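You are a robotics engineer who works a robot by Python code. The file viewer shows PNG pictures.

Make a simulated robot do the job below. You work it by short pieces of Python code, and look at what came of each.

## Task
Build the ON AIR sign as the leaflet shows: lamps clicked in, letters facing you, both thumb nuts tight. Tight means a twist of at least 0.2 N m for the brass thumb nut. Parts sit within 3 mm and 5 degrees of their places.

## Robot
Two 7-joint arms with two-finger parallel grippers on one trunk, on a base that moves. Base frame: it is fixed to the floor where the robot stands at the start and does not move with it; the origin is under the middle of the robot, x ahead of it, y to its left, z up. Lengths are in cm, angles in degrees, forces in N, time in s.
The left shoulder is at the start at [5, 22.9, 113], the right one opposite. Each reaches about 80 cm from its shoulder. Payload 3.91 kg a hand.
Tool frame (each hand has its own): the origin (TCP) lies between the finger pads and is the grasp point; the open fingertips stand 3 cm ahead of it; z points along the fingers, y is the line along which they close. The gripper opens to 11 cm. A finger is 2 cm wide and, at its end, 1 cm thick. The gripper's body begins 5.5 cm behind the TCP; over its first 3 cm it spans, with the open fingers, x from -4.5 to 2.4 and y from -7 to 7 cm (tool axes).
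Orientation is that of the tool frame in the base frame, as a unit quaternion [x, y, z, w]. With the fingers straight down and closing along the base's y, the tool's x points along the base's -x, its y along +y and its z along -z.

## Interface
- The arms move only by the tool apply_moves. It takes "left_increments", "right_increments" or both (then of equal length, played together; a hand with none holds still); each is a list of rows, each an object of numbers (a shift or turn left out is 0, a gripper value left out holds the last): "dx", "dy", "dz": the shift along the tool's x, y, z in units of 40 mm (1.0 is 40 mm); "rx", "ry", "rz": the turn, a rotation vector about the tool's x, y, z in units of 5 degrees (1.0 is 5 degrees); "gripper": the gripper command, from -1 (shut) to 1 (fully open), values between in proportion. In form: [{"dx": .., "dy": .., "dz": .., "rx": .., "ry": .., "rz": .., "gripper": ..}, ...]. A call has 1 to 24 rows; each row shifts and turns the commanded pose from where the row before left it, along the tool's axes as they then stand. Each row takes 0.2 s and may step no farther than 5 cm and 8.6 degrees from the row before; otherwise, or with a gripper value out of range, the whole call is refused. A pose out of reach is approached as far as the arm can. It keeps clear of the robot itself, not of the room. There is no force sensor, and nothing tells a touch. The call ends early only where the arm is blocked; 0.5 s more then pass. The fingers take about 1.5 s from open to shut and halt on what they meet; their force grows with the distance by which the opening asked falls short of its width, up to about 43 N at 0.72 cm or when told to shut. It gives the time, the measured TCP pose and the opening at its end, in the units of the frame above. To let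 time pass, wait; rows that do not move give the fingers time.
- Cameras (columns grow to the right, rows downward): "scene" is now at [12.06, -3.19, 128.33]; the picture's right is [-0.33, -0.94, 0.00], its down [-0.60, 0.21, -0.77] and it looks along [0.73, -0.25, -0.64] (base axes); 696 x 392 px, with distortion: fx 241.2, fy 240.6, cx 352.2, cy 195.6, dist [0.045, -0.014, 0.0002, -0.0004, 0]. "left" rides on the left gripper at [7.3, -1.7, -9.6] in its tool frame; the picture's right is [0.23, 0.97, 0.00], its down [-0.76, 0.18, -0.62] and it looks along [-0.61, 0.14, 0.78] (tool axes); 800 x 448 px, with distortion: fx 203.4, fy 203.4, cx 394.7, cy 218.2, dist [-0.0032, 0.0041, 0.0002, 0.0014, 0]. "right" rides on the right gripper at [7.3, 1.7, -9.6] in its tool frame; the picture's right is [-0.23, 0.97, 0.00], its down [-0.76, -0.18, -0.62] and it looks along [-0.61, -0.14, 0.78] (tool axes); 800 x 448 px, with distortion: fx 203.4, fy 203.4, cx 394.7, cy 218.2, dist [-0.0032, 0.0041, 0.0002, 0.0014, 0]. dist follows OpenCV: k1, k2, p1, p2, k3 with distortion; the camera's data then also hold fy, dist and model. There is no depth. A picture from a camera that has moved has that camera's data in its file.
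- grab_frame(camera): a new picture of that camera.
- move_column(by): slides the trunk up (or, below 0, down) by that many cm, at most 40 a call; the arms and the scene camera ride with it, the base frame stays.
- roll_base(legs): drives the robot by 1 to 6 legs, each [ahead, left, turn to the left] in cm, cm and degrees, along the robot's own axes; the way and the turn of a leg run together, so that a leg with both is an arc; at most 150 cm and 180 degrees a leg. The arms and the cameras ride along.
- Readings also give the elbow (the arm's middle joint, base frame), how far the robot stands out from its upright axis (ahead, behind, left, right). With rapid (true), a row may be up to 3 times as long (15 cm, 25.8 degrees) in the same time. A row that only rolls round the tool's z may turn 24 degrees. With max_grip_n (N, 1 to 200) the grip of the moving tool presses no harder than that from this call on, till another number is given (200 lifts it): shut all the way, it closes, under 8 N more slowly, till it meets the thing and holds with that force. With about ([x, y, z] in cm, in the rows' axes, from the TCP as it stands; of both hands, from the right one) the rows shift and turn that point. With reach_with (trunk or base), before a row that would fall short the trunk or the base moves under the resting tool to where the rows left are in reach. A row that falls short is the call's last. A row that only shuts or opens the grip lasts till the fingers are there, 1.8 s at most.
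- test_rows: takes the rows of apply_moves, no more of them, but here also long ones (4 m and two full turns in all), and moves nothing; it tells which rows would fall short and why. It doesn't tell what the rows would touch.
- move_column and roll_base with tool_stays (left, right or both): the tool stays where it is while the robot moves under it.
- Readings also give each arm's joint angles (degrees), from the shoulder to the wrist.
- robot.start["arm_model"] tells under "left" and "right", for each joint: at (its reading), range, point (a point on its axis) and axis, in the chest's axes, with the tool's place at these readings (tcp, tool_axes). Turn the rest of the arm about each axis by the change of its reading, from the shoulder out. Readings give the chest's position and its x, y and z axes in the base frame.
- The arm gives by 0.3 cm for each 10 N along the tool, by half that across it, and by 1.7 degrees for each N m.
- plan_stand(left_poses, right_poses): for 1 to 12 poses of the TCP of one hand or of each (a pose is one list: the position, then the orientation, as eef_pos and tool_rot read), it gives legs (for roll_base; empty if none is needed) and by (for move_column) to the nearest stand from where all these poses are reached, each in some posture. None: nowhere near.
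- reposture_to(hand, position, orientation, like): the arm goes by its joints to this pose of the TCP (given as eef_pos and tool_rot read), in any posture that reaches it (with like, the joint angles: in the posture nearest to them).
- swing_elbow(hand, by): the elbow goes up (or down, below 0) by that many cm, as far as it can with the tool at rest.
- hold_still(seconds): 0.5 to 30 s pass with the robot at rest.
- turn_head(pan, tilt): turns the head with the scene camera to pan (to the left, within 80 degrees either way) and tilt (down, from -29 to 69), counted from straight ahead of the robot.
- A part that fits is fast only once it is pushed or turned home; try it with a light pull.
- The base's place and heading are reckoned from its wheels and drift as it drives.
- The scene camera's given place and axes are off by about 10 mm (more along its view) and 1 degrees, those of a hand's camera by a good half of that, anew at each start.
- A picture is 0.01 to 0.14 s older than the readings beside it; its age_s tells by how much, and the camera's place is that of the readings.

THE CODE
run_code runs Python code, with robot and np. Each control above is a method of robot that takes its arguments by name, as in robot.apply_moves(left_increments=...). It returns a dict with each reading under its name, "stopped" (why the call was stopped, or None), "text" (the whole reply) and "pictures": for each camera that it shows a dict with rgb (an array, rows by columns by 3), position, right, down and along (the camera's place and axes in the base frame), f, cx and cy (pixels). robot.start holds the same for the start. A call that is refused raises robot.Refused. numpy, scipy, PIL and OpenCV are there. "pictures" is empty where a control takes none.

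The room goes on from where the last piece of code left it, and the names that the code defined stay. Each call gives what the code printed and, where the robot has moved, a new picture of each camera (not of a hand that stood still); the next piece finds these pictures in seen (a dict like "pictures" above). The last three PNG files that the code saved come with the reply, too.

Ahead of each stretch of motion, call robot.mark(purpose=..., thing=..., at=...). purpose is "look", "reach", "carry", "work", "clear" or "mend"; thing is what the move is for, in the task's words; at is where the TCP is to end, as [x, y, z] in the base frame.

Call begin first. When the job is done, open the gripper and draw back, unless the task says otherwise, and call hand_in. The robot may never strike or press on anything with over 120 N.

Request:
begin()

```text
The code runs in /workdir/runs/start0.
clock: 0.0
left_eef_pos: [47.82, 5.25, 107.28]
left_tool_rot: [0.0, 1.0, 0.0, -0.001]
left_width: 11.0
left_joint angles: [100.3, 19.1, -80.2, 83.8, -81.4, 104.0, -113.4]
left_elbow: [34.5, 31.14, 118.86]
right_eef_pos: [35.47, -21.78, 109.79]
right_tool_rot: [0.0, 1.0, 0.0, 0.0]
right_width: 11.0
right_joint angles: [94.4, 53.1, -62.7, 119.2, -71.3, 115.2, -109.0]
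right_elbow: [24.65, -46.58, 115.42]
trunk travel left (down, up): [-35.0, 15.3]
robot x, y, heading: [0.03, -0.35, 0.1]
stands out: [52.2, 29.5, 37.7, 53.5]
chest position: [0.04, 0.1, 113.01]
chest axes: [[1.0, 0.0, 0.0], [0.0, 1.0, 0.0], [0.0, 0.0, 1.0]]
head pan, tilt: [-19.3, 39.7]
at 0 s; pictures: scene, right, left
```

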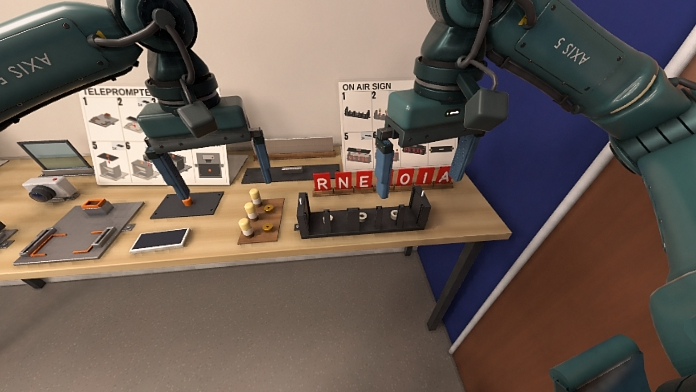

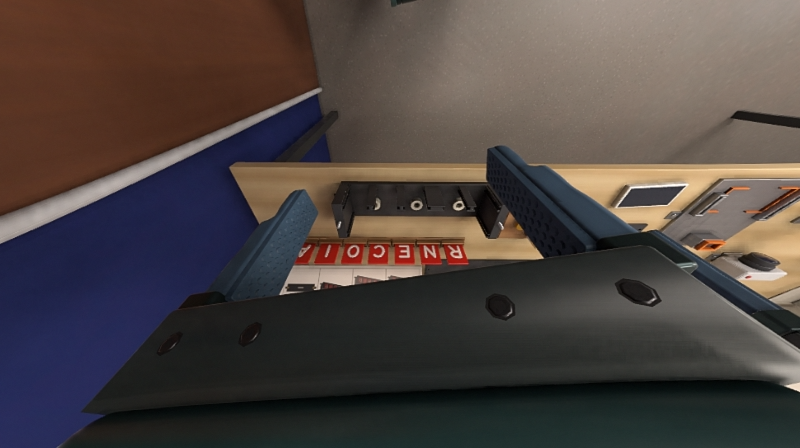

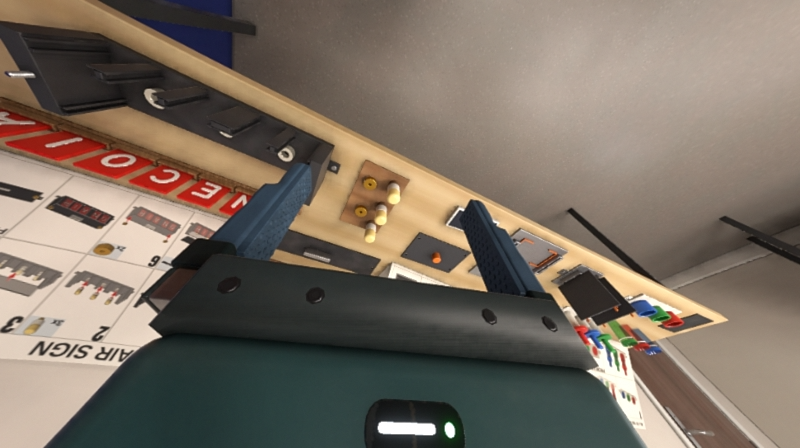

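```python
from PIL import Image
import cv2, os
print(robot.start.keys())
P=robot.start['pictures']
for k,v in P.items():
    print(k,{a:(b if a!='rgb' else b.shape) for a,b in v.items()})
print(robot.start['arm_model'])
def crop(img,box,s,name):
    im=Image.fromarray(img).crop(box); im=im.resize((im.width*s,im.height*s),Image.LANCZOS); im.save(name)
crop(P['scene']['rgb'],(220,70,520,260),5,'a.png')
crop(P['right']['rgb'],(250,150,550,310),5,'b.png')
crop(P['left']['rgb'],(0,0,450,380),3,'c.png')
```

```text
dict_keys(['stopped', 'text', 'clock', 'left_eef_pos', 'left_tool_rot', 'left_width', 'left_joint angles', 'left_elbow', 'right_eef_pos', 'right_tool_rot', 'right_width', 'right_joint angles', 'right_elbow', 'trunk travel left (down, up)', 'robot x, y, heading', 'stands out', 'chest position', 'chest axes', 'head pan, tilt', 'pictures', 'arm_model'])
scene {'position': array([ 12.06,  -3.19, 128.33]), 'right': array([-0.3301, -0.944 ,  0.    ]), 'down': array([-0.6032,  0.2109, -0.7692]), 'along': array([ 0.7261, -0.2539, -0.639 ]), 'f': 241.2, 'cx': 352.2, 'cy': 195.6, 'fy': 240.6, 'dist': array([ 0.045 , -0.014 ,  0.0002, -0.0004,  0.    ]), 'model': 'radial', 'age_s': 0.038, 'rgb': (392, 696, 3)}
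right {'position': array([ 28.28, -20.26, 119.4 ]), 'right': array([ 2.279e-01,  9.737e-01, -4.000e-04]), 'down': array([ 0.7612, -0.1779,  0.6236]), 'along': array([ 0.6071, -0.1425, -0.7817]), 'f': 203.4, 'cx': 394.7, 'cy': 218.2, 'fy': 203.4, 'dist': array([-0.0032,  0.0041,  0.0002,  0.0014,  0.    ]), 'model': 'radial', 'age_s': 0.041, 'rgb': (448, 800, 3)}
left {'position': array([ 40.33,   3.68, 116.84]), 'right': array([-0.2278,  0.9738, -0.0011]), 'down': array([0.7615, 0.1788, 0.6229]), 'along': array([ 0.6068,  0.1411, -0.7823]), 'f': 203.4, 'cx': 394.7, 'cy': 218.2, 'fy': 203.4, 'dist': array([-0.0032,  0.0041,  0.0002,  0.0014,  0.    ]), 'model': 'radial', 'age_s': 0.033, 'rgb': (448, 800, 3)}
{'left': {'at': [100.34, 19.09, -80.23, 83.77, -81.43, 104.0, -113.4], 'range': [[-66.0, 170.0], [-23.0, 147.0], [-147.0, 147.0], [2.0, 144.0], [-164.0, 164.0], [-115.0, 115.0], [-172.0, 172.0]], 'point': [[5.0, 16.46, 0.0], [5.0, 22.9, 0.0], [13.65, 25.94, 1.58], [34.39, 31.17, 5.71], [39.88, 23.48, 8.32], [47.75, 5.32, 13.25], [47.75, 5.32, 7.75]], 'axis': [[0.0, -1.0, 0.0], [-0.1795, 0.0, 0.9838], [-0.9297, -0.327, -0.1696], [0.2315, -0.1604, -0.9595], [-0.3858, 0.8903, -0.2419], [0.9176, 0.3975, -0.0004], [0.0003, 0.0001, 1.0]], 'slides': [False, False, False, False, False, False, False], 'tcp': [47.75, 5.31, -5.75], 'tool_axes': [[-1.0, -0.0004, 0.0003], [-0.0004, 1.0, -0.0001], [-0.0003, -0.0001, -1.0]]}, 'right': {'at': [94.44, 53.08, -62.66, 119.16, -71.27, 115.16, -109.03], 'range': [[-66.0, 170.0], [-23.0, 147.0], [-147.0, 147.0], [2.0, 144.0], [-164.0, 164.0], [-115.0, 115.0], [-172.0, 172.0]], 'point': [[5.0, -16.46, 0.0], [5.0, -22.9, 0.0], [10.57, -30.34, 0.43], [24.91, -46.62, 2.47], [29.45, -39.28, 7.13], [35.47, -21.83, 15.81], [35.47, -21.83, 10.31]],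 'axis': [[0.0, -1.0, 0.0], [0.0774, 0.0, -0.997], [0.5989, -0.7995, 0.0465], [-0.4349, -0.2759, 0.8572], [0.2954, 0.8555, 0.4252], [-0.9453, 0.3263, 0.0001], [-0.0001, 0.0001, -1.0]], 'slides': [False, False, False, False, False, False, False], 'tcp': [35.47, -21.82, -3.19], 'tool_axes': [[-1.0, 0.0002, 0.0001], [0.0002, 1.0, 0.0001], [-0.0001, 0.0001, -1.0]]}}
at 0 s; pictures: a.png, b.png, c.png
```

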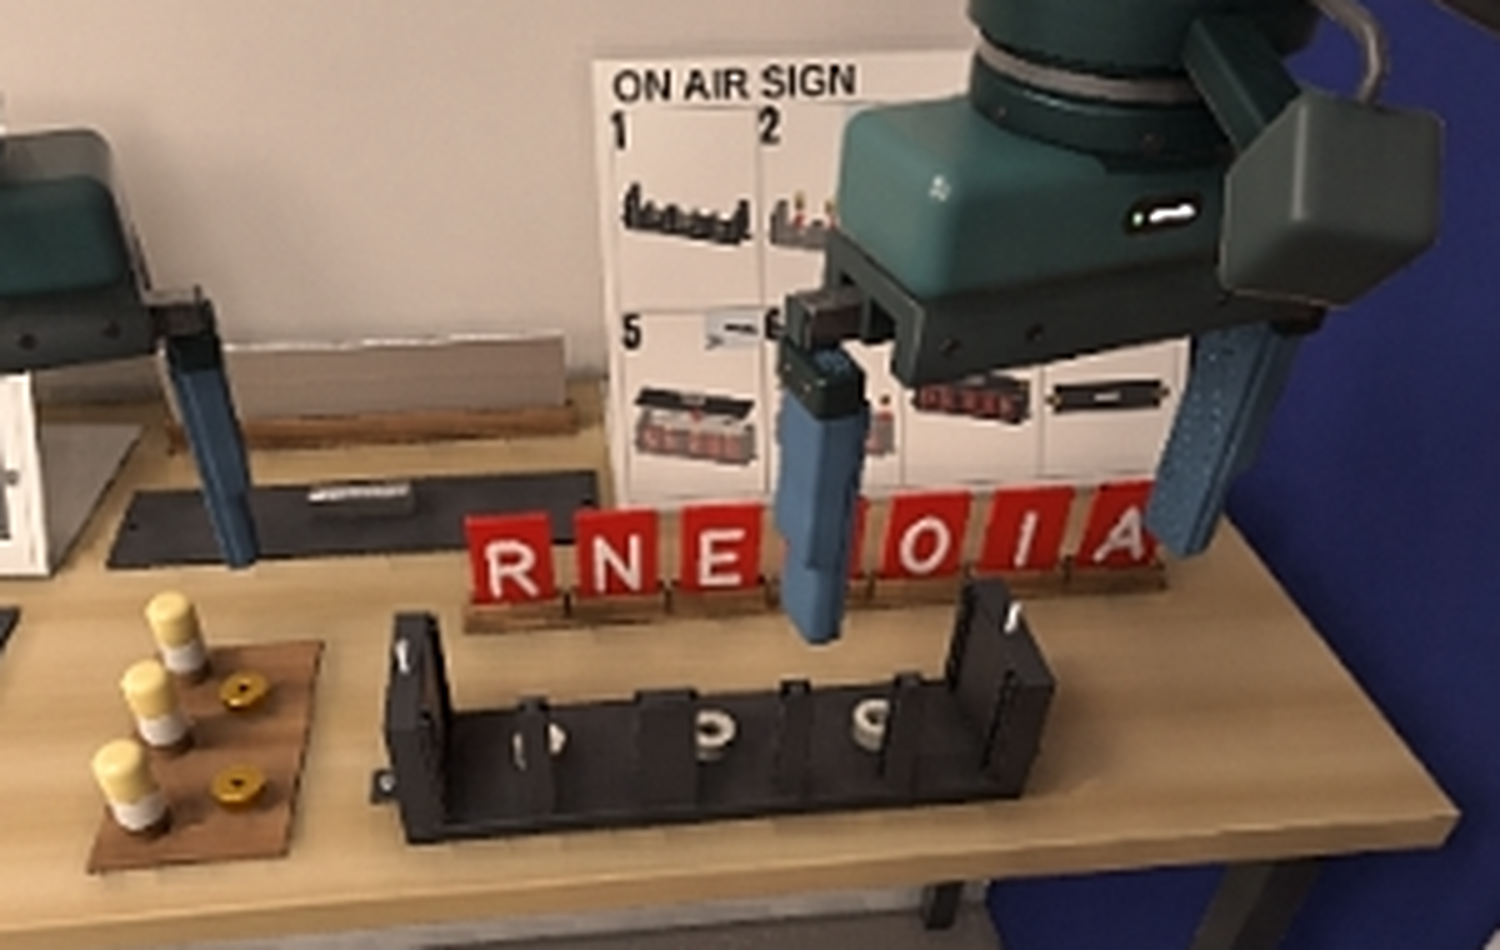

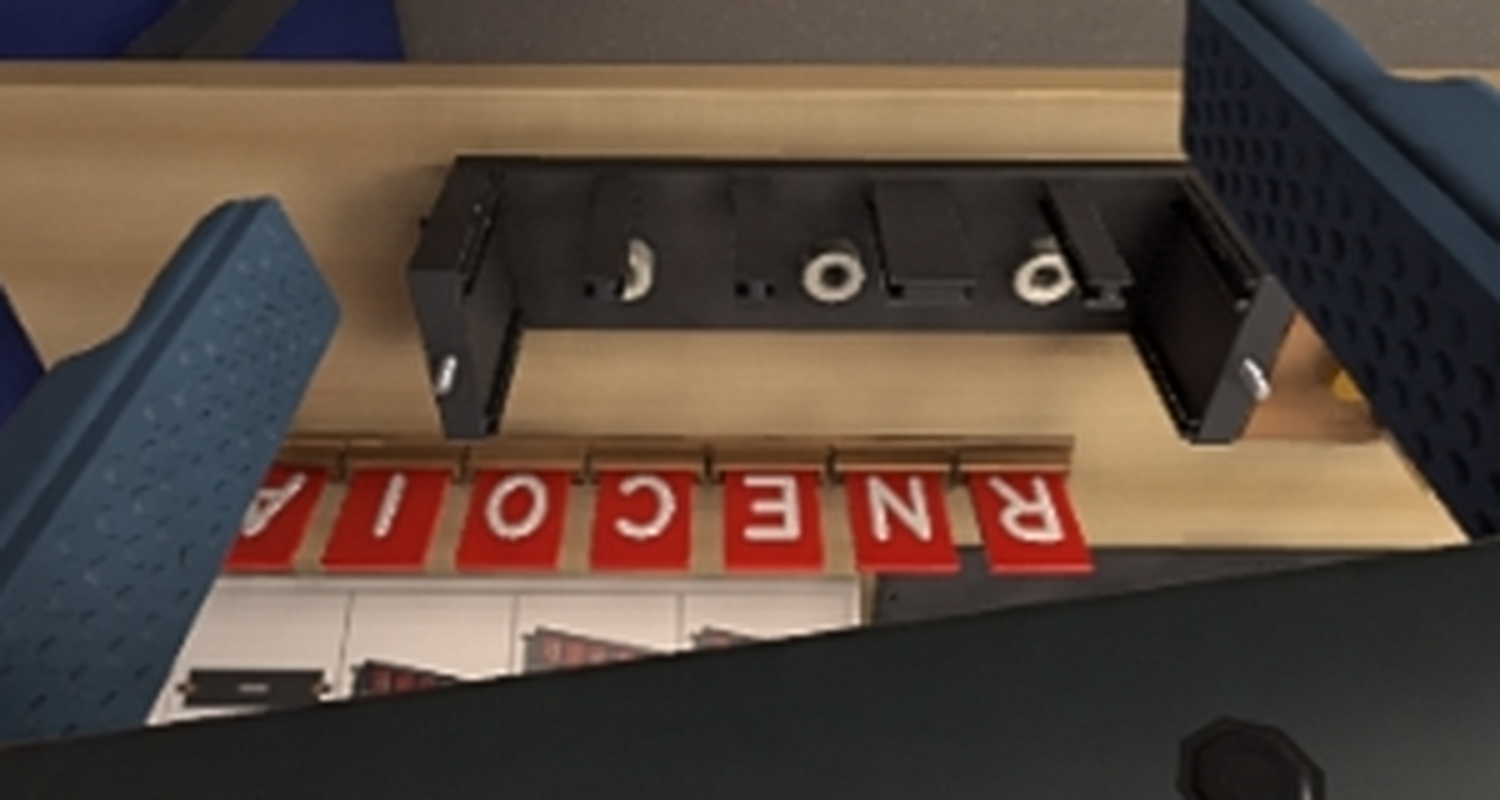

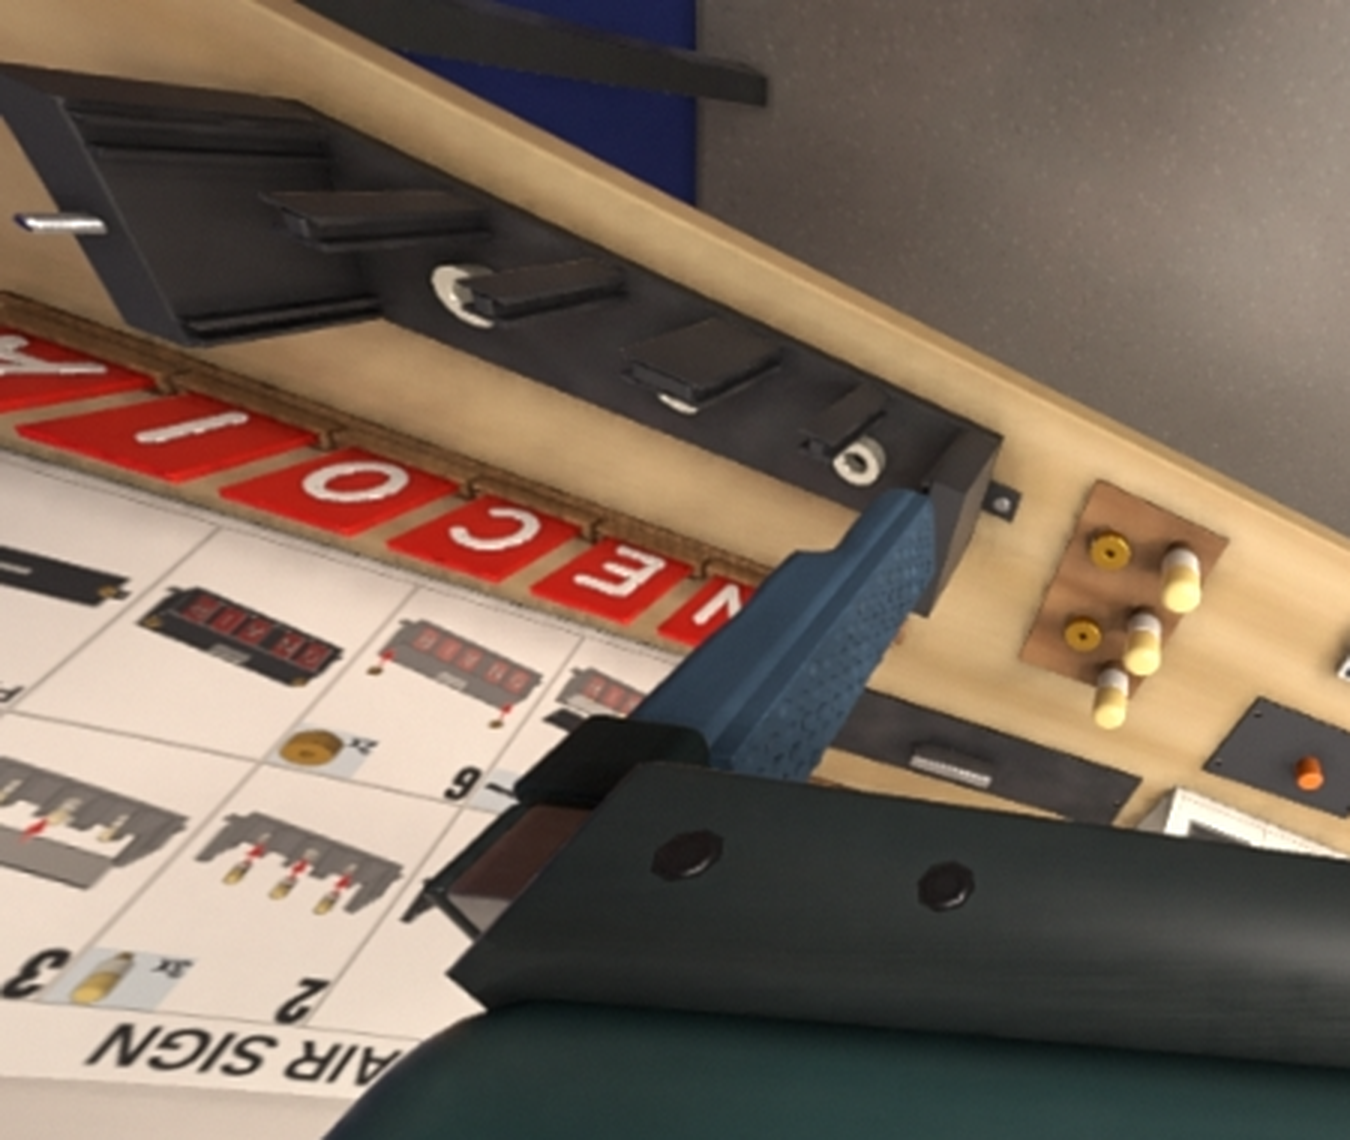

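```python
import time
from scipy.spatial.transform import Rotation as Rot
from scipy.optimize import least_squares
np.set_printoptions(precision=2,suppress=True,linewidth=160)
def Kd(c):
    return np.array([[c['f'],0,c['cx']],[0,c.get('fy',c['f']),c['cy']],[0,0,1.]]),np.array(c['dist'],float)
def Rc(c):
    R=np.array([c['right'],c['down'],c['along']],float).T
    u,s,vt=np.linalg.svd(R); return u@vt
def ray(c,uv):
    K,d=Kd(c)
    p=cv2.undistortPoints(np.array([[uv]],float),K,d).ravel()
    v=Rc(c)@np.array([p[0],p[1],1.]); return v/np.linalg.norm(v)
def proj(c,X):
    K,d=Kd(c); X=np.atleast_2d(np.array(X,float))
    Y=(X-c['position'])@Rc(c)
    uv,_=cv2.projectPoints(Y,np.zeros(3),np.zeros(3),K,d); return uv.reshape(-1,2)
def onp(c,uv,val,ax=2):
    v=ray(c,uv); t=(val-c['position'][ax])/v[ax]; return c['position']+t*v
def tri(obs):
    A=np.zeros((3,3));b=np.zeros(3)
    for c,uv in obs:
        v=ray(c,uv);M=np.eye(3)-np.outer(v,v);A+=M;b+=M@c['position']
    X=np.linalg.solve(A,b)
    return X,[np.round(proj(c,X)[0]-uv,1) for c,uv in obs]
S0,R0,L0=P['scene'],P['right'],P['left']
def a(x,y): return (220+x/5-.4,70+y/5-.4)
def b(x,y): return (250+x/5-.4,150+y/5-.4)
def c_(x,y): return (x/3-.33,y/3-.33)
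print('sock mid',tri([(S0,a(712,727)),(R0,b(833,276))]))
print('sock R',tri([(S0,a(878,713)),(R0,b(622,272))]))
print('sock L',tri([(R0,b(1045,277)),(L0,c_(857,464))]))
print('stud R top',tri([(S0,a(1016,604)),(R0,b(444,390)),(L0,c_(22,221))]))
print('stud L top',tri([(S0,a(402,645)),(R0,b(1262,393))]))
print('nut near',tri([(S0,a(237,783)),(L0,c_(1109,550))]))
print('nut far',tri([(S0,a(243,688)),(L0,c_(1082,634))]))
print('lamp near top',tri([(S0,a(118,755)),(L0,c_(1183,598))]))
print('lamp mid top',tri([(S0,a(145,675)),(L0,c_(1142,660))]))
print('lamp far top',tri([(S0,a(170,606)),(L0,c_(1108,715))]))
print('mat corner',tri([(S0,a(290,853)),(L0,c_(1097,480))]))
print('mat corner2',tri([(S0,a(88,872)),(L0,c_(1228,540))]))
print('table corner',tri([(S0,a(1460,812)),(R0,(229.5,167))]))
print('I tile TL',tri([(S0,a(992,490)),(R0,b(420,567)),(L0,c_(178,480))]))
print('R tile TL',tri([(S0,a(467,518)),(R0,b(1093,570))]))
```

```text
sock mid (array([ 54.77, -21.28,  82.63]), [array([1.3, 1.3]), array([1.4, 1.7])])
sock R (array([ 52.01, -29.9 ,  83.44]), [array([2.1, 1.3]), array([2.3, 1.9])])
sock L (array([ 57.87, -12.21,  81.2 ]), [array([-0.2,  1.3]), array([ 0.8, -1.5])])
stud R top (array([ 51.91, -36.87,  89.23]), [array([1.6, 1.1]), array([2. , 1.3]), array([-1. ,  0.2])])
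stud L top (array([58.41, -6.02, 90.04]), [array([0.3, 0.7]), array([0.5, 0.9])])
nut near (array([59.74,  3.26, 82.5 ]), [array([ 0.1, -0.1]), array([ 0.1, -0. ])])
nut far (array([66.22,  2.39, 83.2 ]), [array([-0.1,  0.1]), array([-0.2,  0.1])])
lamp near top (array([60.08,  8.1 , 85.84]), [array([-0.1,  0.1]), array([-0.2,  0. ])])
lamp mid top (array([64.62,  6.52, 86.77]), [array([-0.,  0.]), array([-0.,  0.])])
lamp far top (array([69.51,  5.09, 87.21]), [array([-0.2,  0.1]), array([-0.2,  0.1])])
mat corner (array([56.59,  1.59, 79.74]), [array([-0.4,  0.3]), array([-0.6,  0.1])])
mat corner2 (array([58.62, 10.96, 79.93]), [array([ 0.4, -0.1]), array([0.4, 0. ])])
table corner (array([ 37.17, -53.71,  83.46]), [array([ 2.4, -0.7]), array([ 3.5, -0.2])])
I tile TL (array([ 64.78, -44.  ,  86.55]), [array([2.1, 1.5]), array([2.5, 0.9]), array([-1.7,  1.5])])
R tile TL (array([ 71.17, -11.79,  87.75]), [array([0.5, 1.2]), array([0.6, 1.5])])
at 0 s; pictures: none, as the robot has not moved
```

```python
th=np.radians(-13.2); eu=np.array([np.cos(th),np.sin(th),0]); ev=np.array([-np.sin(th),np.cos(th),0])
def uvz(X): return np.array([X@eu,X@ev,X[2]])
for n,p in dict(wall1=(418,250),wall2=(449,352),wall3=(466,391),leg=(433,329),legback=(407,255),legL=(38,288)).items(): print(n,uvz(onp(S0,p,0)))
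for n,p in dict(w1=(331,160),w2=(320,92),w3=(304,0),leg=(333,115),legL=(735,116)).items(): print('R',n,uvz(onp(R0,p,0)))
for n,p in dict(cornerR=a(1460,812),edgeL=(0,266),edgeM=(250,254),lidFL=a(107,566),lidBL=a(135,493),lidBR=a(595,470),rackL=a(168,452),rackR=a(578,432),leafBL=a(617,508),signFL=a(408,843),signFR=a(1020,797),lrackL=a(463,633),lrackR=a(1167,590),tableBack=a(590,380)).items(): print(n,uvz(onp(S0,p,80)))
X,e=tri([(S0,a(135,493)),(L0,c_(1122,820))]);print(uvz(X),e)
X,e=tri([(S0,a(107,566)),(L0,c_(1143,778))]);print(uvz(X),e)
X,e=tri([(S0,a(310,495)),(L0,c_(990,781))]);print(uvz(X),e)
X,e=tri([(S0,a(412,489)),(L0,c_(912,763))]);print(uvz(X),e)
print(robot.start['text'])
crop(P['scene']['rgb'],(0,0,696,392),2,'a.png')
im=Image.fromarray(P['left']['rgb']).crop((0,150,250,380)).rotate(180); im.resize((1500,1380),Image.LANCZOS).save('b.png')
```

```text
wall1 [106.23 -53.47   0.  ]
wall2 [ 48.7  -49.18   0.  ]
wall3 [ 34.53 -50.25   0.  ]
leg [ 58.92 -45.51   0.  ]
legback [103.11 -45.25   0.  ]
legL [104.54 165.26   0.  ]
R w1 [ 81.86 -52.32   0.  ]
R w2 [ 46.23 -50.96   0.  ]
R w3 [ 14.55 -50.15   0.  ]
R leg [ 56.77 -46.39   0.  ]
R legL [ 58.59 164.82   0.  ]
cornerR [ 51.06 -46.4   80.  ]
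edgeL [53.94 75.31 80.  ]
edgeM [50.99 20.29 80.  ]
lidFL [80.85 29.47 80.  ]
lidBL [89.72 29.62 80.  ]
lidBR [89.48 -3.45 80.  ]
rackL [95.26 28.44 80.  ]
rackR [95.14 -2.48 80.  ]
leafBL [84.26 -4.69 80.  ]
signFL [54.58  8.38 80.  ]
signFR [ 54.35 -24.03  80.  ]
lrackL [71.35  5.94 80.  ]
lrackR [ 70.91 -39.45  80.  ]
tableBack [103.5   -3.92  80.  ]
[76.17 25.17 88.07] [array([-2.5,  1.3]), array([-3.3,  0.7])]
[74.21 26.64 84.65] [array([-0.2,  0.1]), array([-0.3,  0.1])]
[80.53 15.63 84.59] [array([-0.5,  0.8]), array([-1.1,  0.8])]
[83.27  9.4  82.92] [array([-0.3,  0.7]), array([-0.8,  0.7])]
clock: 0.0
left_eef_pos: [47.82, 5.25, 107.28]
left_tool_rot: [0.0, 1.0, 0.0, -0.001]
left_width: 11.0
left_joint angles: [100.3, 19.1, -80.2, 83.8, -81.4, 104.0, -113.4]
left_elbow: [34.5, 31.14, 118.86]
right_eef_pos: [35.47, -21.78, 109.79]
right_tool_rot: [0.0, 1.0, 0.0, 0.0]
right_width: 11.0
right_joint angles: [94.4, 53.1, -62.7, 119.2, -71.3, 115.2, -109.0]
right_elbow: [24.65, -46.58, 115.42]
trunk travel left (down, up): [-35.0, 15.3]
robot x, y, heading: [0.03, -0.35, 0.1]
stands out: [52.2, 29.5, 37.7, 53.5]
chest position: [0.04, 0.1, 113.01]
chest axes: [[1.0, 0.0, 0.0], [0.0, 1.0, 0.0], [0.0, 0.0, 1.0]]
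head pan, tilt: [-19.3, 39.7]
at 0 s; pictures: a.png, b.png
```

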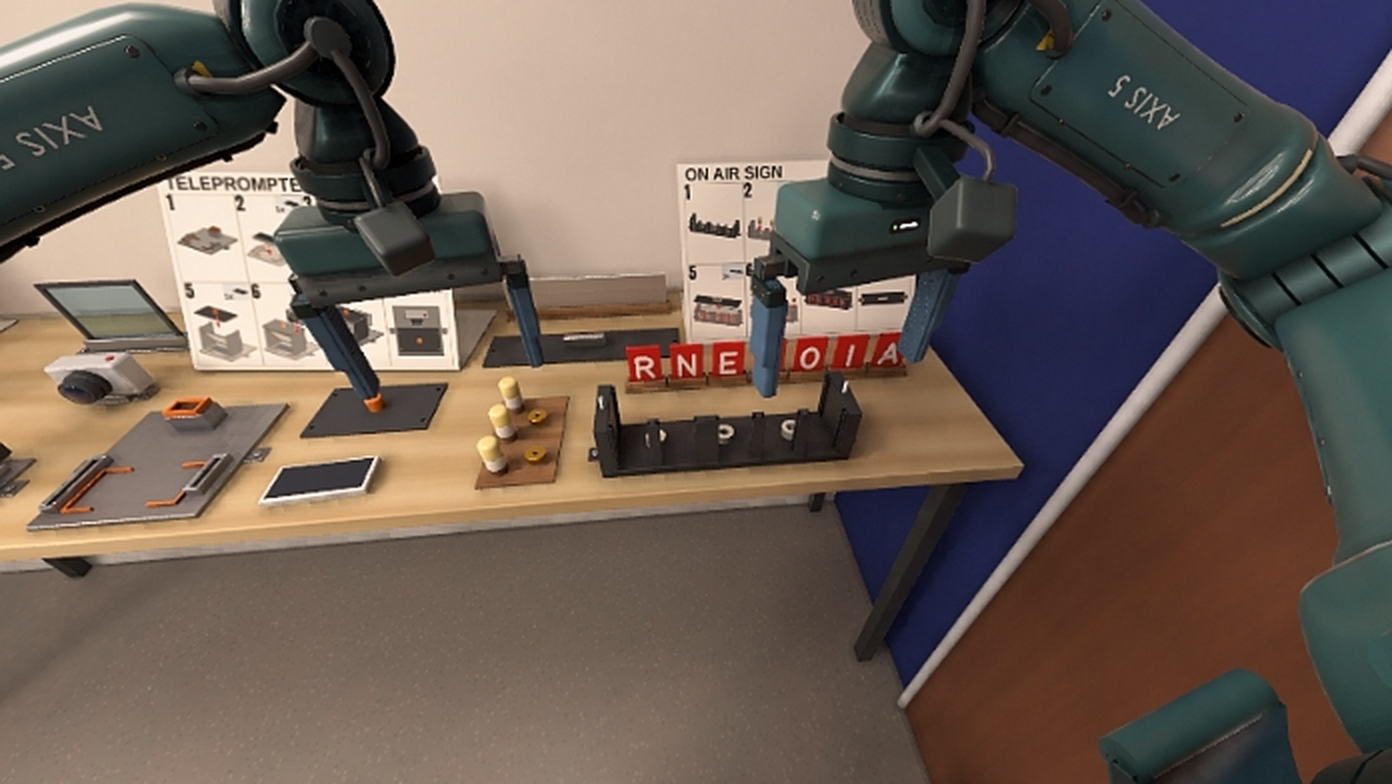

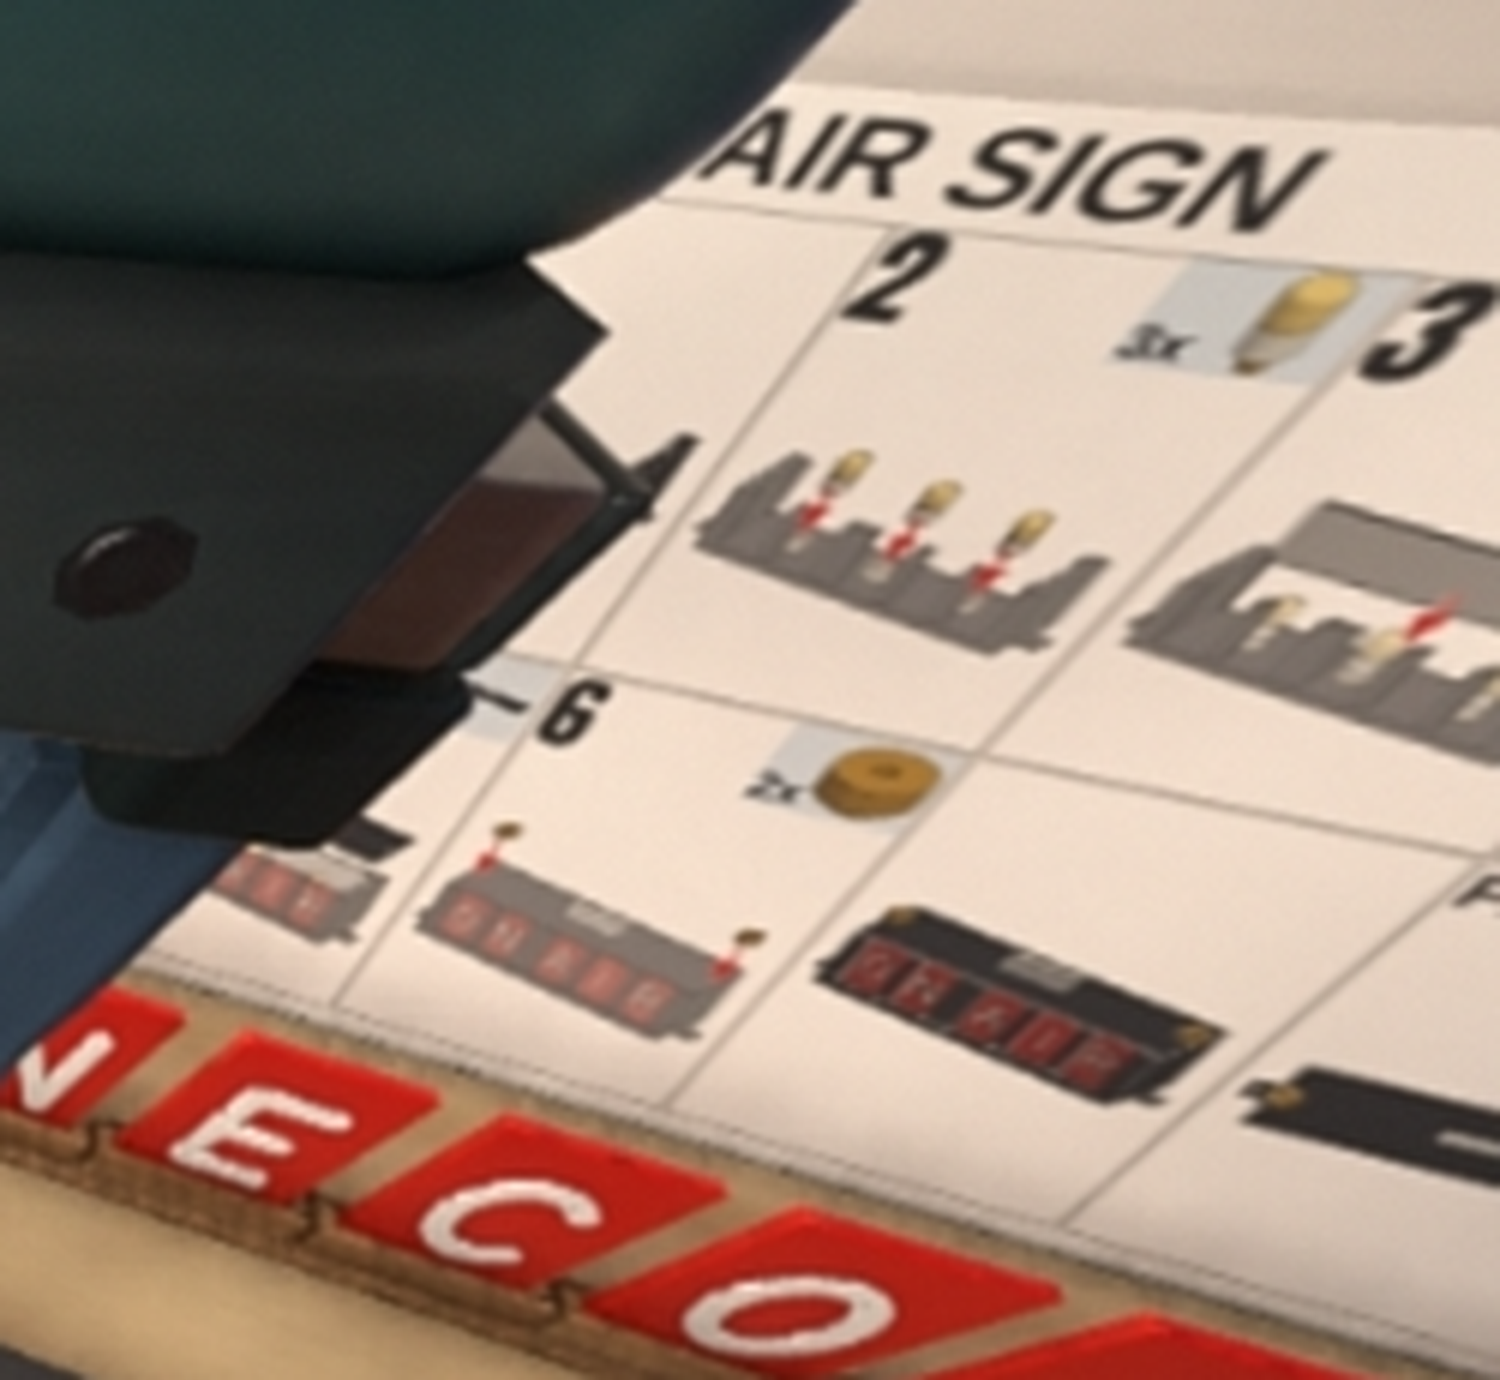

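```python
robot.mark(purpose='look',thing='table edge and own base',at=[35.47,-21.78,109.79])
r=robot.turn_head(pan=-19.3,tilt=62)
print(r['text'])
r=robot.grab_frame(camera='scene'); S1=r['pictures']['scene']
print({a:b for a,b in S1.items() if a!='rgb'})
crop(S1['rgb'],(0,0,696,392),2,'a.png')
```

```text
clock: 1.3
left_eef_pos: [47.81, 5.25, 107.28]
left_tool_rot: [0.0, 1.0, 0.0, -0.001]
left_width: 11.0
left_joint angles: [100.3, 19.1, -80.2, 83.8, -81.4, 104.0, -113.4]
left_elbow: [34.5, 31.14, 118.86]
right_eef_pos: [35.47, -21.78, 109.79]
right_tool_rot: [0.0, 1.0, 0.0, 0.0]
right_width: 11.0
right_joint angles: [94.4, 53.1, -62.7, 119.2, -71.3, 115.2, -109.0]
right_elbow: [24.65, -46.58, 115.42]
trunk travel left (down, up): [-35.0, 15.3]
robot x, y, heading: [0.03, -0.35, 0.1]
stands out: [52.2, 29.5, 37.6, 53.5]
chest position: [0.04, 0.1, 113.01]
chest axes: [[1.0, 0.0, 0.0], [0.0, 1.0, 0.0], [0.0, 0.0, 1.0]]
head pan, tilt: [-19.3, 62.0]
{'position': array([  9.66,  -2.35, 125.01]), 'right': array([-0.33, -0.94,  0.  ]), 'down': array([-0.83,  0.29, -0.47]), 'along': array([ 0.44, -0.15, -0.88]), 'f': 241.2, 'cx': 352.2, 'cy': 195.6, 'fy': 240.6, 'dist': array([ 0.04, -0.01,  0.  , -0.  ,  0.  ]), 'model': 'radial', 'age_s': 0.029}
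at 1 s; pictures: scene, a.png
```

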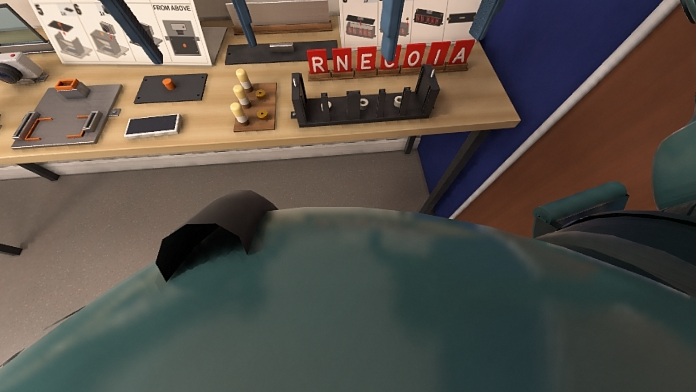

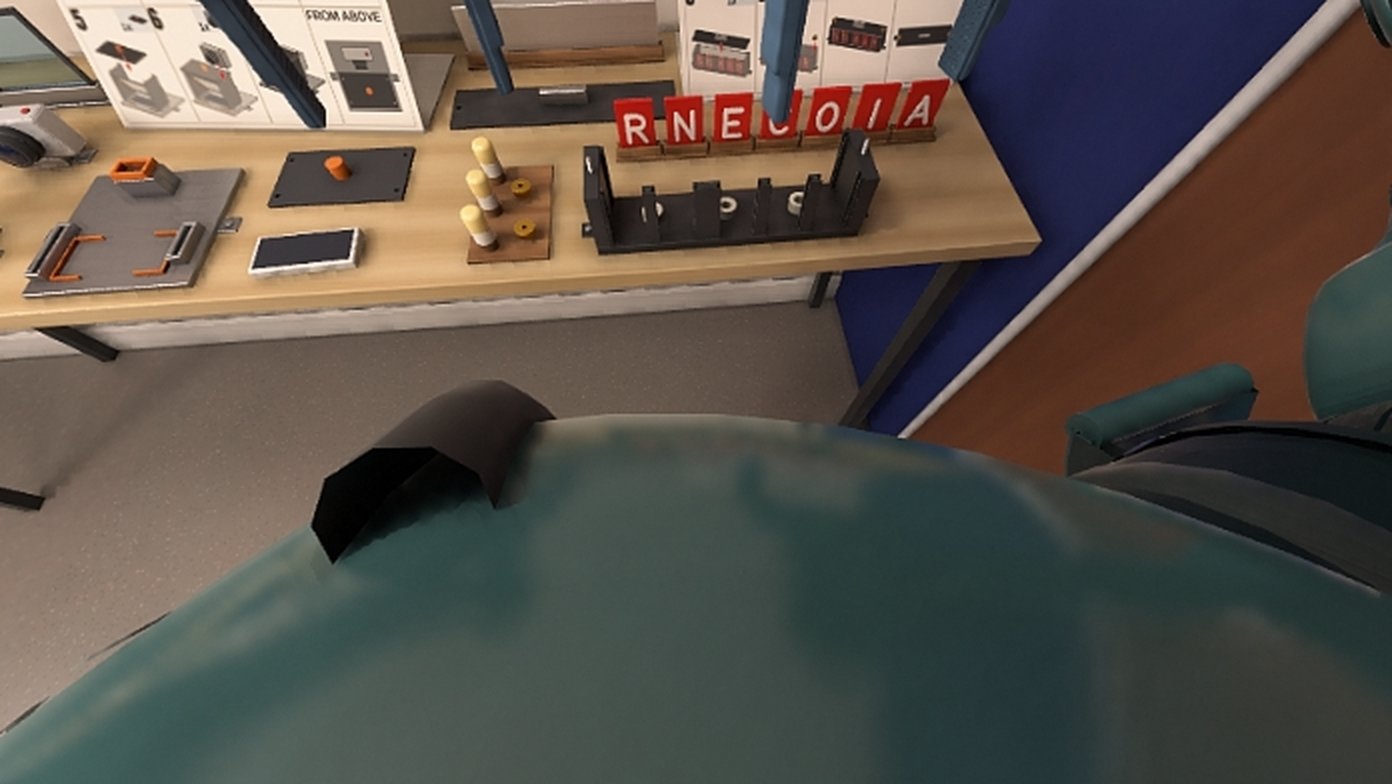

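```python
crop(R0['rgb'],(340,0,520,60),8,'a.png')
for p in [(392,4),(415,1),(440,0),(600,0),(790,0),(200,0)]:
    print(p,[onp(R0,p,z) for z in (0,20,40,80)])
for p in [(10,0),(200,0),(400,0),(600,0)]:
    print('L',p,[onp(L0,p,z) for z in (0,20,40,80)])
for p in [(350,391),(450,391),(250,391),(550,380),(620,337)]:
    print('S',p,[onp(S0,p,z) for z in (0,20,40,80,100)])
def W(u,v,z): return eu*u+ev*v+np.array([0,0,z])
def Rdown(psi):  # psi: heading of tool -x (0: camera on robot side), base frame degrees
    return Rot.from_euler('z',psi,degrees=True)*Rot.from_quat([0,1,0,0])
def pose(p,psi): return list(map(float,p))+list(map(float,Rdown(psi).as_quat()))
T=-13.2
print(robot.plan_stand(left_poses=[pose(W(96,13,90),T-90),pose(W(96,13,100),T-90),pose(W(62,-8,90),T-90),pose(W(57,21,86),T),pose(W(59,-17,88),T-45)]))
print(robot.plan_stand(right_poses=[pose(W(96,13,90),T+90),pose(W(96,13,100),T+90),pose(W(62,-8,90),T+90),pose(W(72,-36,88),T+90),pose(W(55,-20,88),T+90)]))
```

```text
(392, 4) [array([ 11.9 , -17.74,   0.  ]), array([ 14.65, -18.16,  20.  ]), array([ 17.39, -18.59,  40.  ]), array([ 22.88, -19.43,  80.  ])]
(415, 1) [array([13.24, -8.48,  0.  ]), array([ 15.76, -10.45,  20.  ]), array([ 18.28, -12.43,  40.  ]), array([ 23.32, -16.37,  80.  ])]
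(440, 0) [array([15.3 ,  1.38,  0.  ]), array([17.47, -2.24, 20.  ]), array([19.65, -5.87, 40.  ]), array([ 24.  , -13.12,  80.  ])]
(600, 0) [array([30.56, 63.55, -0.  ]), array([30.18, 49.51, 20.  ]), array([29.8 , 35.47, 40.  ]), array([29.03,  7.4 , 80.  ])]
(790, 0) [array([ 49.88, 132.53,   0.  ]), array([ 46.26, 106.94,  20.  ]), array([42.64, 81.35, 40.  ]), array([35.41, 30.16, 80.  ])]
(200, 0) [array([ -6.49, -93.01,   0.  ]), array([ -0.66, -80.83,  20.  ]), array([  5.16, -68.64,  40.  ]), array([ 16.81, -44.27,  80.  ])]
L (10, 0) [array([  60.3 , -144.32,    0.  ]), array([  56.88, -118.99,   20.  ]), array([ 53.46, -93.65,  40.  ]), array([ 46.63, -42.98,  80.  ])]
L (200, 0) [array([ 41.35, -75.36,   0.  ]), array([ 41.18, -61.83,  20.  ]), array([ 41. , -48.3,  40. ]), array([ 40.65, -21.24,  80.  ])]
L (400, 0) [array([23.02,  1.52,  0.  ]), array([25.98,  1.89, 20.  ]), array([28.95,  2.26, 40.  ]), array([34.87,  3.  , 80.  ])]
L (600, 0) [array([ 5.87, 78.05,  0.  ]), array([11.77, 65.32, 20.  ]), array([17.67, 52.59, 40.  ]), array([29.47, 27.13, 80.  ])]
S (350, 391) [array([ 37.76, -11.23,   0.  ]), array([33.75, -9.98, 20.  ]), array([29.75, -8.73, 40.  ]), array([21.74, -6.22, 80.  ]), array([ 17.73,  -4.97, 100.  ])]
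S (450, 391) [array([ 24.26, -50.53,   0.  ]), array([ 22.36, -43.16,  20.  ]), array([ 20.45, -35.78,  40.  ]), array([ 16.65, -21.02,  80.  ]), array([ 14.75, -13.64, 100.  ])]
S (250, 391) [array([51.73, 27.86,  0.  ]), array([45.55, 23.02, 20.  ]), array([39.37, 18.18, 40.  ]), array([27.  ,  8.51, 80.  ]), array([ 20.82,   3.67, 100.  ])]
S (550, 380) [array([ 13.83, -93.08,   0.  ]), array([ 13.56, -79.07,  20.  ]), array([ 13.28, -65.06,  40.  ]), array([ 12.73, -37.04,  80.  ]), array([ 12.45, -23.03, 100.  ])]
S (620, 337) [array([  15.6 , -140.07,    0.  ]), array([  15.05, -118.74,   20.  ]), array([ 14.5 , -97.41,  40.  ]), array([ 13.39, -54.74,  80.  ]), array([ 12.84, -33.41, 100.  ])]
{'stopped': None, 'text': 'legs: [[22.5, -7.5, 0.0], [0.0, 0.0, -60.0]]\nby: 10.0', 'legs': [[22.5, -7.5, 0.0], [0.0, 0.0, -60.0]], 'by': 10.0, 'pictures': {}}
{'stopped': None, 'text': 'legs: [[37.5, 22.5, 0.0], [0.0, 0.0, 15.0]]\nby: 0.0', 'legs': [[37.5, 22.5, 0.0], [0.0, 0.0, 15.0]], 'by': 0.0, 'pictures': {}}
at 1 s; pictures: scene, a.png
```

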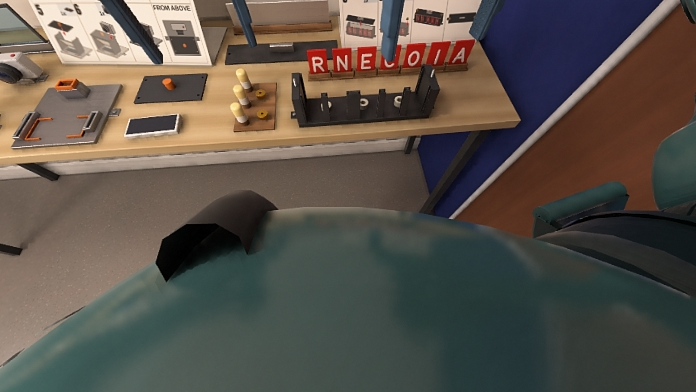

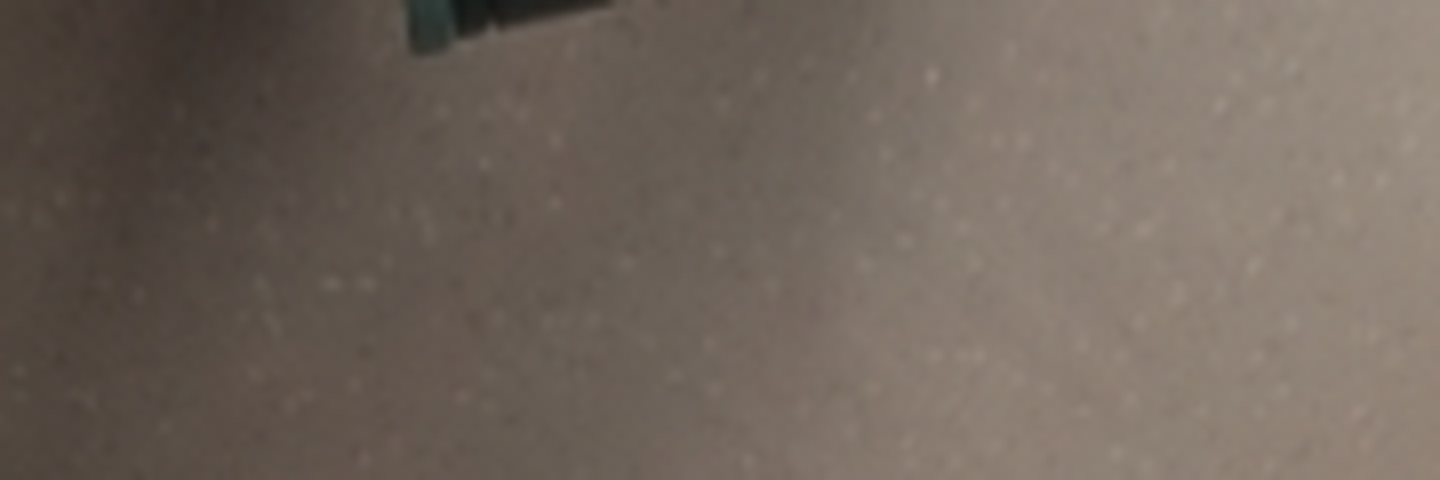

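```python
AM=robot.start['arm_model']
def fk(side,q):
    m=AM[side]; R=np.eye(3); t=np.zeros(3); pts=[]
    for i in range(7):
        p=np.array(m['point'][i]); ax=np.array(m['axis'][i]); ax=ax/np.linalg.norm(ax)
        pts.append(R@p+t)
        Ri=Rot.from_rotvec(ax*np.radians(q[i]-m['at'][i])).as_matrix()
        t=R@(p-Ri@p)+t; R=R@Ri
    return R@np.array(m['tcp'])+t, R@np.array(m['tool_axes']).T, pts
def ik(side,p,R,q0=None,wq=0.01):
    m=AM[side]; lo,hi=np.array(m['range']).T
    q0=np.clip(np.array(m['at'] if q0 is None else q0,float),lo+1.1,hi-1.1)
    def f(q):
        x,Rr,_=fk(side,q)
        return np.r_[x-p,Rot.from_matrix(R.T@Rr).as_rotvec()*57.3,wq*(q-q0)*np.array([1,1,1,.1,.3,.3,.05])]
    s=least_squares(f,q0,bounds=(lo+1,hi-1)); return s.x,np.linalg.norm(s.fun[:6])
def chk(su,sv,h,cz,side,L):
    Rb=Rot.from_euler('z',h,degrees=True)
    for n,(u,v,z,psi) in L.items():
        p=Rb.inv().apply([u-su,v-sv,z-cz]); R=Rdown(psi-h).as_matrix()
        q,e=ik(side,p,R); el=Rb.apply(fk(side,q)[2][3])+[su,sv,cz]
        ps=robot.plan_stand(**{side+'_poses':[pose(p+[0,0,113],psi-h)]})
        print(side,n,p,'q',q.round(0),'err %.2f'%e,'elbow',el.round(0),ps['legs'],ps['by'])
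LL=dict(lampN=(57,21,87,45),lampF=(66,21,87,45),sockR=(59,-17,90,45),panel=(96,13,90,90),panelUp=(94,13,100,90),lid=(85,13,85,90),sign=(62,-8,100,90),nut=(57,17,84,45),studL=(59,7.5,94,45))
RR=dict(lampN=(57,21,87,0),lampF=(66,21,87,0),R=(72,2,88,-90),A=(72,-36,88,-90),Aup=(72,-36,98,-90),slotO=(55,3,96,-90),slotR=(55,-20,96,-90),studR=(59,-24,94,-90),nutF=(64,17,84,-45))
chk(31,15,-22,113,'left',LL);chk(31,15,-22,113,'right',RR)
```

```text
left lampN [ 21.86  15.3  -26.  ] q [  82.   45. -104.  143. -108.   83.  -13.] err 3.26 elbow [ 73.  45. 109.] [] 10.0
left lampF [ 30.2   18.67 -26.  ] q [  83.   57.  -99.  136. -104.   83.  -32.] err 0.01 elbow [ 71.  50. 110.] [] 0.0
left sockR [ 37.95 -19.18 -23.  ] q [ 85. -20. -92.  65. -94.  88. -28.] err 0.01 elbow [ 66.  12. 110.] [[0.0, 0.0, -15.0]] 0.0
left panel [ 61.02  22.5  -23.  ] q [ 85.  26. -87.  54. -94.  87. -40.] err 0.00 elbow [ 75.  35. 110.] [[7.5, 0.0, 0.0]] 0.0
left panelUp [ 59.16  21.75 -13.  ] q [ 93.  29. -84.  61. -91.  98. -35.] err 0.00 elbow [ 75.  36. 115.] [[7.5, 0.0, 0.0]] 0.0
left lid [ 50.82  18.37 -28.  ] q [ 81.  37. -93.  87. -97.  81. -17.] err 0.00 elbow [ 74.  41. 109.] [] 0.0
left sign [ 37.36  -9.71 -13.  ] q [ 96.  -1. -85.  89. -84.  95.  23.] err 0.00 elbow [ 72.  20. 116.] [] 0.0
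left nut [ 23.36  11.59 -29.  ] q [  79.   38. -107.  142. -114.   83.   -7.] err 0.01 elbow [ 74.  41. 108.] [] 0.0
left studL [ 28.77   3.54 -19.  ] q [ 91.  23. -90. 127. -90.  90.  -8.] err 0.00 elbow [ 75.  33. 113.] [] 0.0
right lampN [ 21.86  15.3  -26.  ] q [  74.  -16.  -93.  100. -105.   94.  -86.] err 0.01 elbow [ 57.  -9. 105.] [] 0.0
right lampF [ 30.2   18.67 -26.  ] q [  74.  -18.  -90.   81. -106.   93. -104.] err 0.02 elbow [ 57.  -8. 105.] [] 0.0
right R [ 42.88   3.31 -25.  ] q [  76.    9.  -84.   89. -104.   94.  -33.] err 0.01 elbow [ 54. -22. 106.] [] 0.0
right A [ 57.12 -31.93 -25.  ] q [  75.   42.  -75.   66. -102.   90.  -89.] err 0.00 elbow [ 42. -35. 107.] [[7.5, 0.0, 0.0]] 0.0
right Aup [ 57.12 -31.93 -15.  ] q [  84.   41.  -71.   67. -100.  102.  -88.] err 0.00 elbow [ 43. -35. 111.] [[7.5, 0.0, 0.0]] 0.0
right slotO [ 26.75  -2.14 -17.  ] q [ 84.  18. -81. 128. -90.  99.  -2.] err 0.01 elbow [ 52. -27. 110.] [] 0.0
right slotR [ 35.36 -23.46 -17.  ] q [ 80.  62. -74. 128. -90.  98. -47.] err 0.00 elbow [ 32. -39. 111.] [] 0.0
right studR [ 40.57 -25.67 -19.  ] q [ 78.  60. -75. 116. -94.  96. -57.] err 0.00 elbow [ 33. -38. 110.] [] 0.0
right nutF [ 29.85  14.22 -29.  ] q [  70.  -10.  -92.   91. -110.   92.  -57.] err 0.01 elbow [ 56. -12. 103.] [] 0.0
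at 1 s; pictures: scene
```

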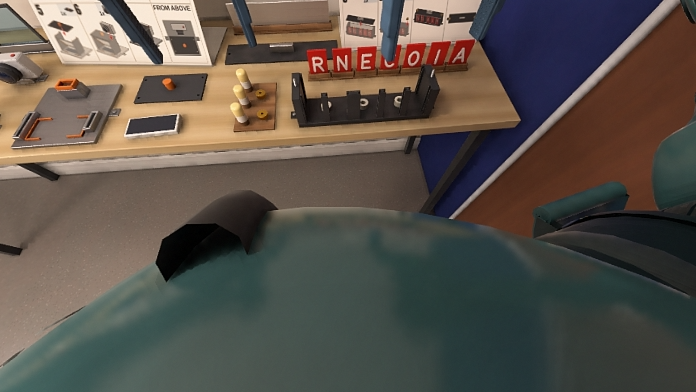

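```python
def mkrow(p0,R0_,p1,R1,g=None):
    d=R0_.inv().apply(np.array(p1)-np.array(p0))/4; w=(R0_.inv()*R1).as_rotvec(degrees=True)/5
    row=dict(dx=float(d[0]),dy=float(d[1]),dz=float(d[2]),rx=float(w[0]),ry=float(w[1]),rz=float(w[2]))
    if g is not None: row['gripper']=float(g)
    return row
st=robot.start
def tst(side,seq):
    p=np.array(st[side+'_eef_pos']);R=Rot.from_quat(st[side+'_tool_rot']);rows=[]
    for q,psi in seq:
        rows.append(mkrow(p,R,q,Rdown(psi)));p=np.array(q);R=Rdown(psi)
    print(robot.test_rows(**{side+'_increments':rows})['text'])
tst('left',[([55,22,100],112),([61,22.5,90],112),([61,22.5,100],112),([63,22.5,90],112),([65,22.5,90],112),([67,22.5,90],112)])
tst('left',[([30,19,100],60),([30,19,87],60),([22,15,87],60)])
tst('left',[([45,-10,100],60),([38,-19,100],60),([38,-19,88],60)])
tst('right',[([45,-25,100],-68),([57,-32,98],-68),([57,-32,88],-68),([60,-32,88],-68),([63,-32,88],-68)])
```

```text
left hand would fall short: row 6 (row 6: the arm is stretched; short by 1.0 cm and 0.0 degrees; no clear posture reaches the last pose from here; it does with the base 10.0 cm ahead and 0.0 to the left; it does with the tool turned by [11.0, -28.0, 0.0] degrees about the base axes; with reach_with the robot looks for a place from which the rows are in reach)
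left hand would fall short: row 3 (row 3: joint 4 at its end (1 is at the shoulder); short by 4.2 cm and 0.0 degrees; the last pose is in reach with the trunk moved by 10.0 cm; with reach_with the robot looks for a place from which the rows are in reach)
left hand would fall short: row 2, 3 (row 2: the arm would meet the other arm; short by 5.6 cm and 0.0 degrees; the last pose is in reach with the trunk moved by 5.0 cm; with reach_with the robot looks for a place from which the rows are in reach)
every row is in reach
at 1 s; pictures: scene
```

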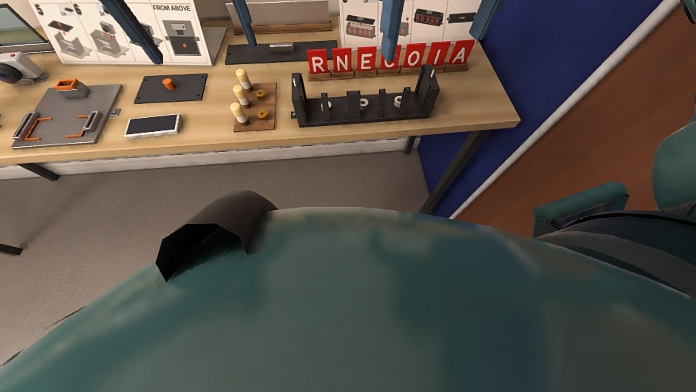

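```python
def rect(c,O,ex,ey,w,h,res):
    xs,ys=np.meshgrid(np.arange(int(w/res))*res,np.arange(int(h/res))*res)
    X=np.array(O)+xs[...,None]*np.array(ex)+ys[...,None]*np.array(ey)
    X=X.reshape(-1,3); uv=proj(c,X); Y=(X-c['position'])@Rc(c)
    bad=(Y[:,2]<0.3*np.linalg.norm(Y,axis=1)); uv[bad]=-10
    uv=uv.reshape(xs.shape+(2,)).astype(np.float32)
    return cv2.remap(c['rgb'],uv[...,0],uv[...,1],cv2.INTER_CUBIC)
ims=[rect(c,W(70,-50,135),-eu,[0,0,-1],90,70,0.2) for c in (S0,R0,S1)]
Image.fromarray(np.hstack(ims)).save('a.png')
```

```text
at 1 s; pictures: a.png
```

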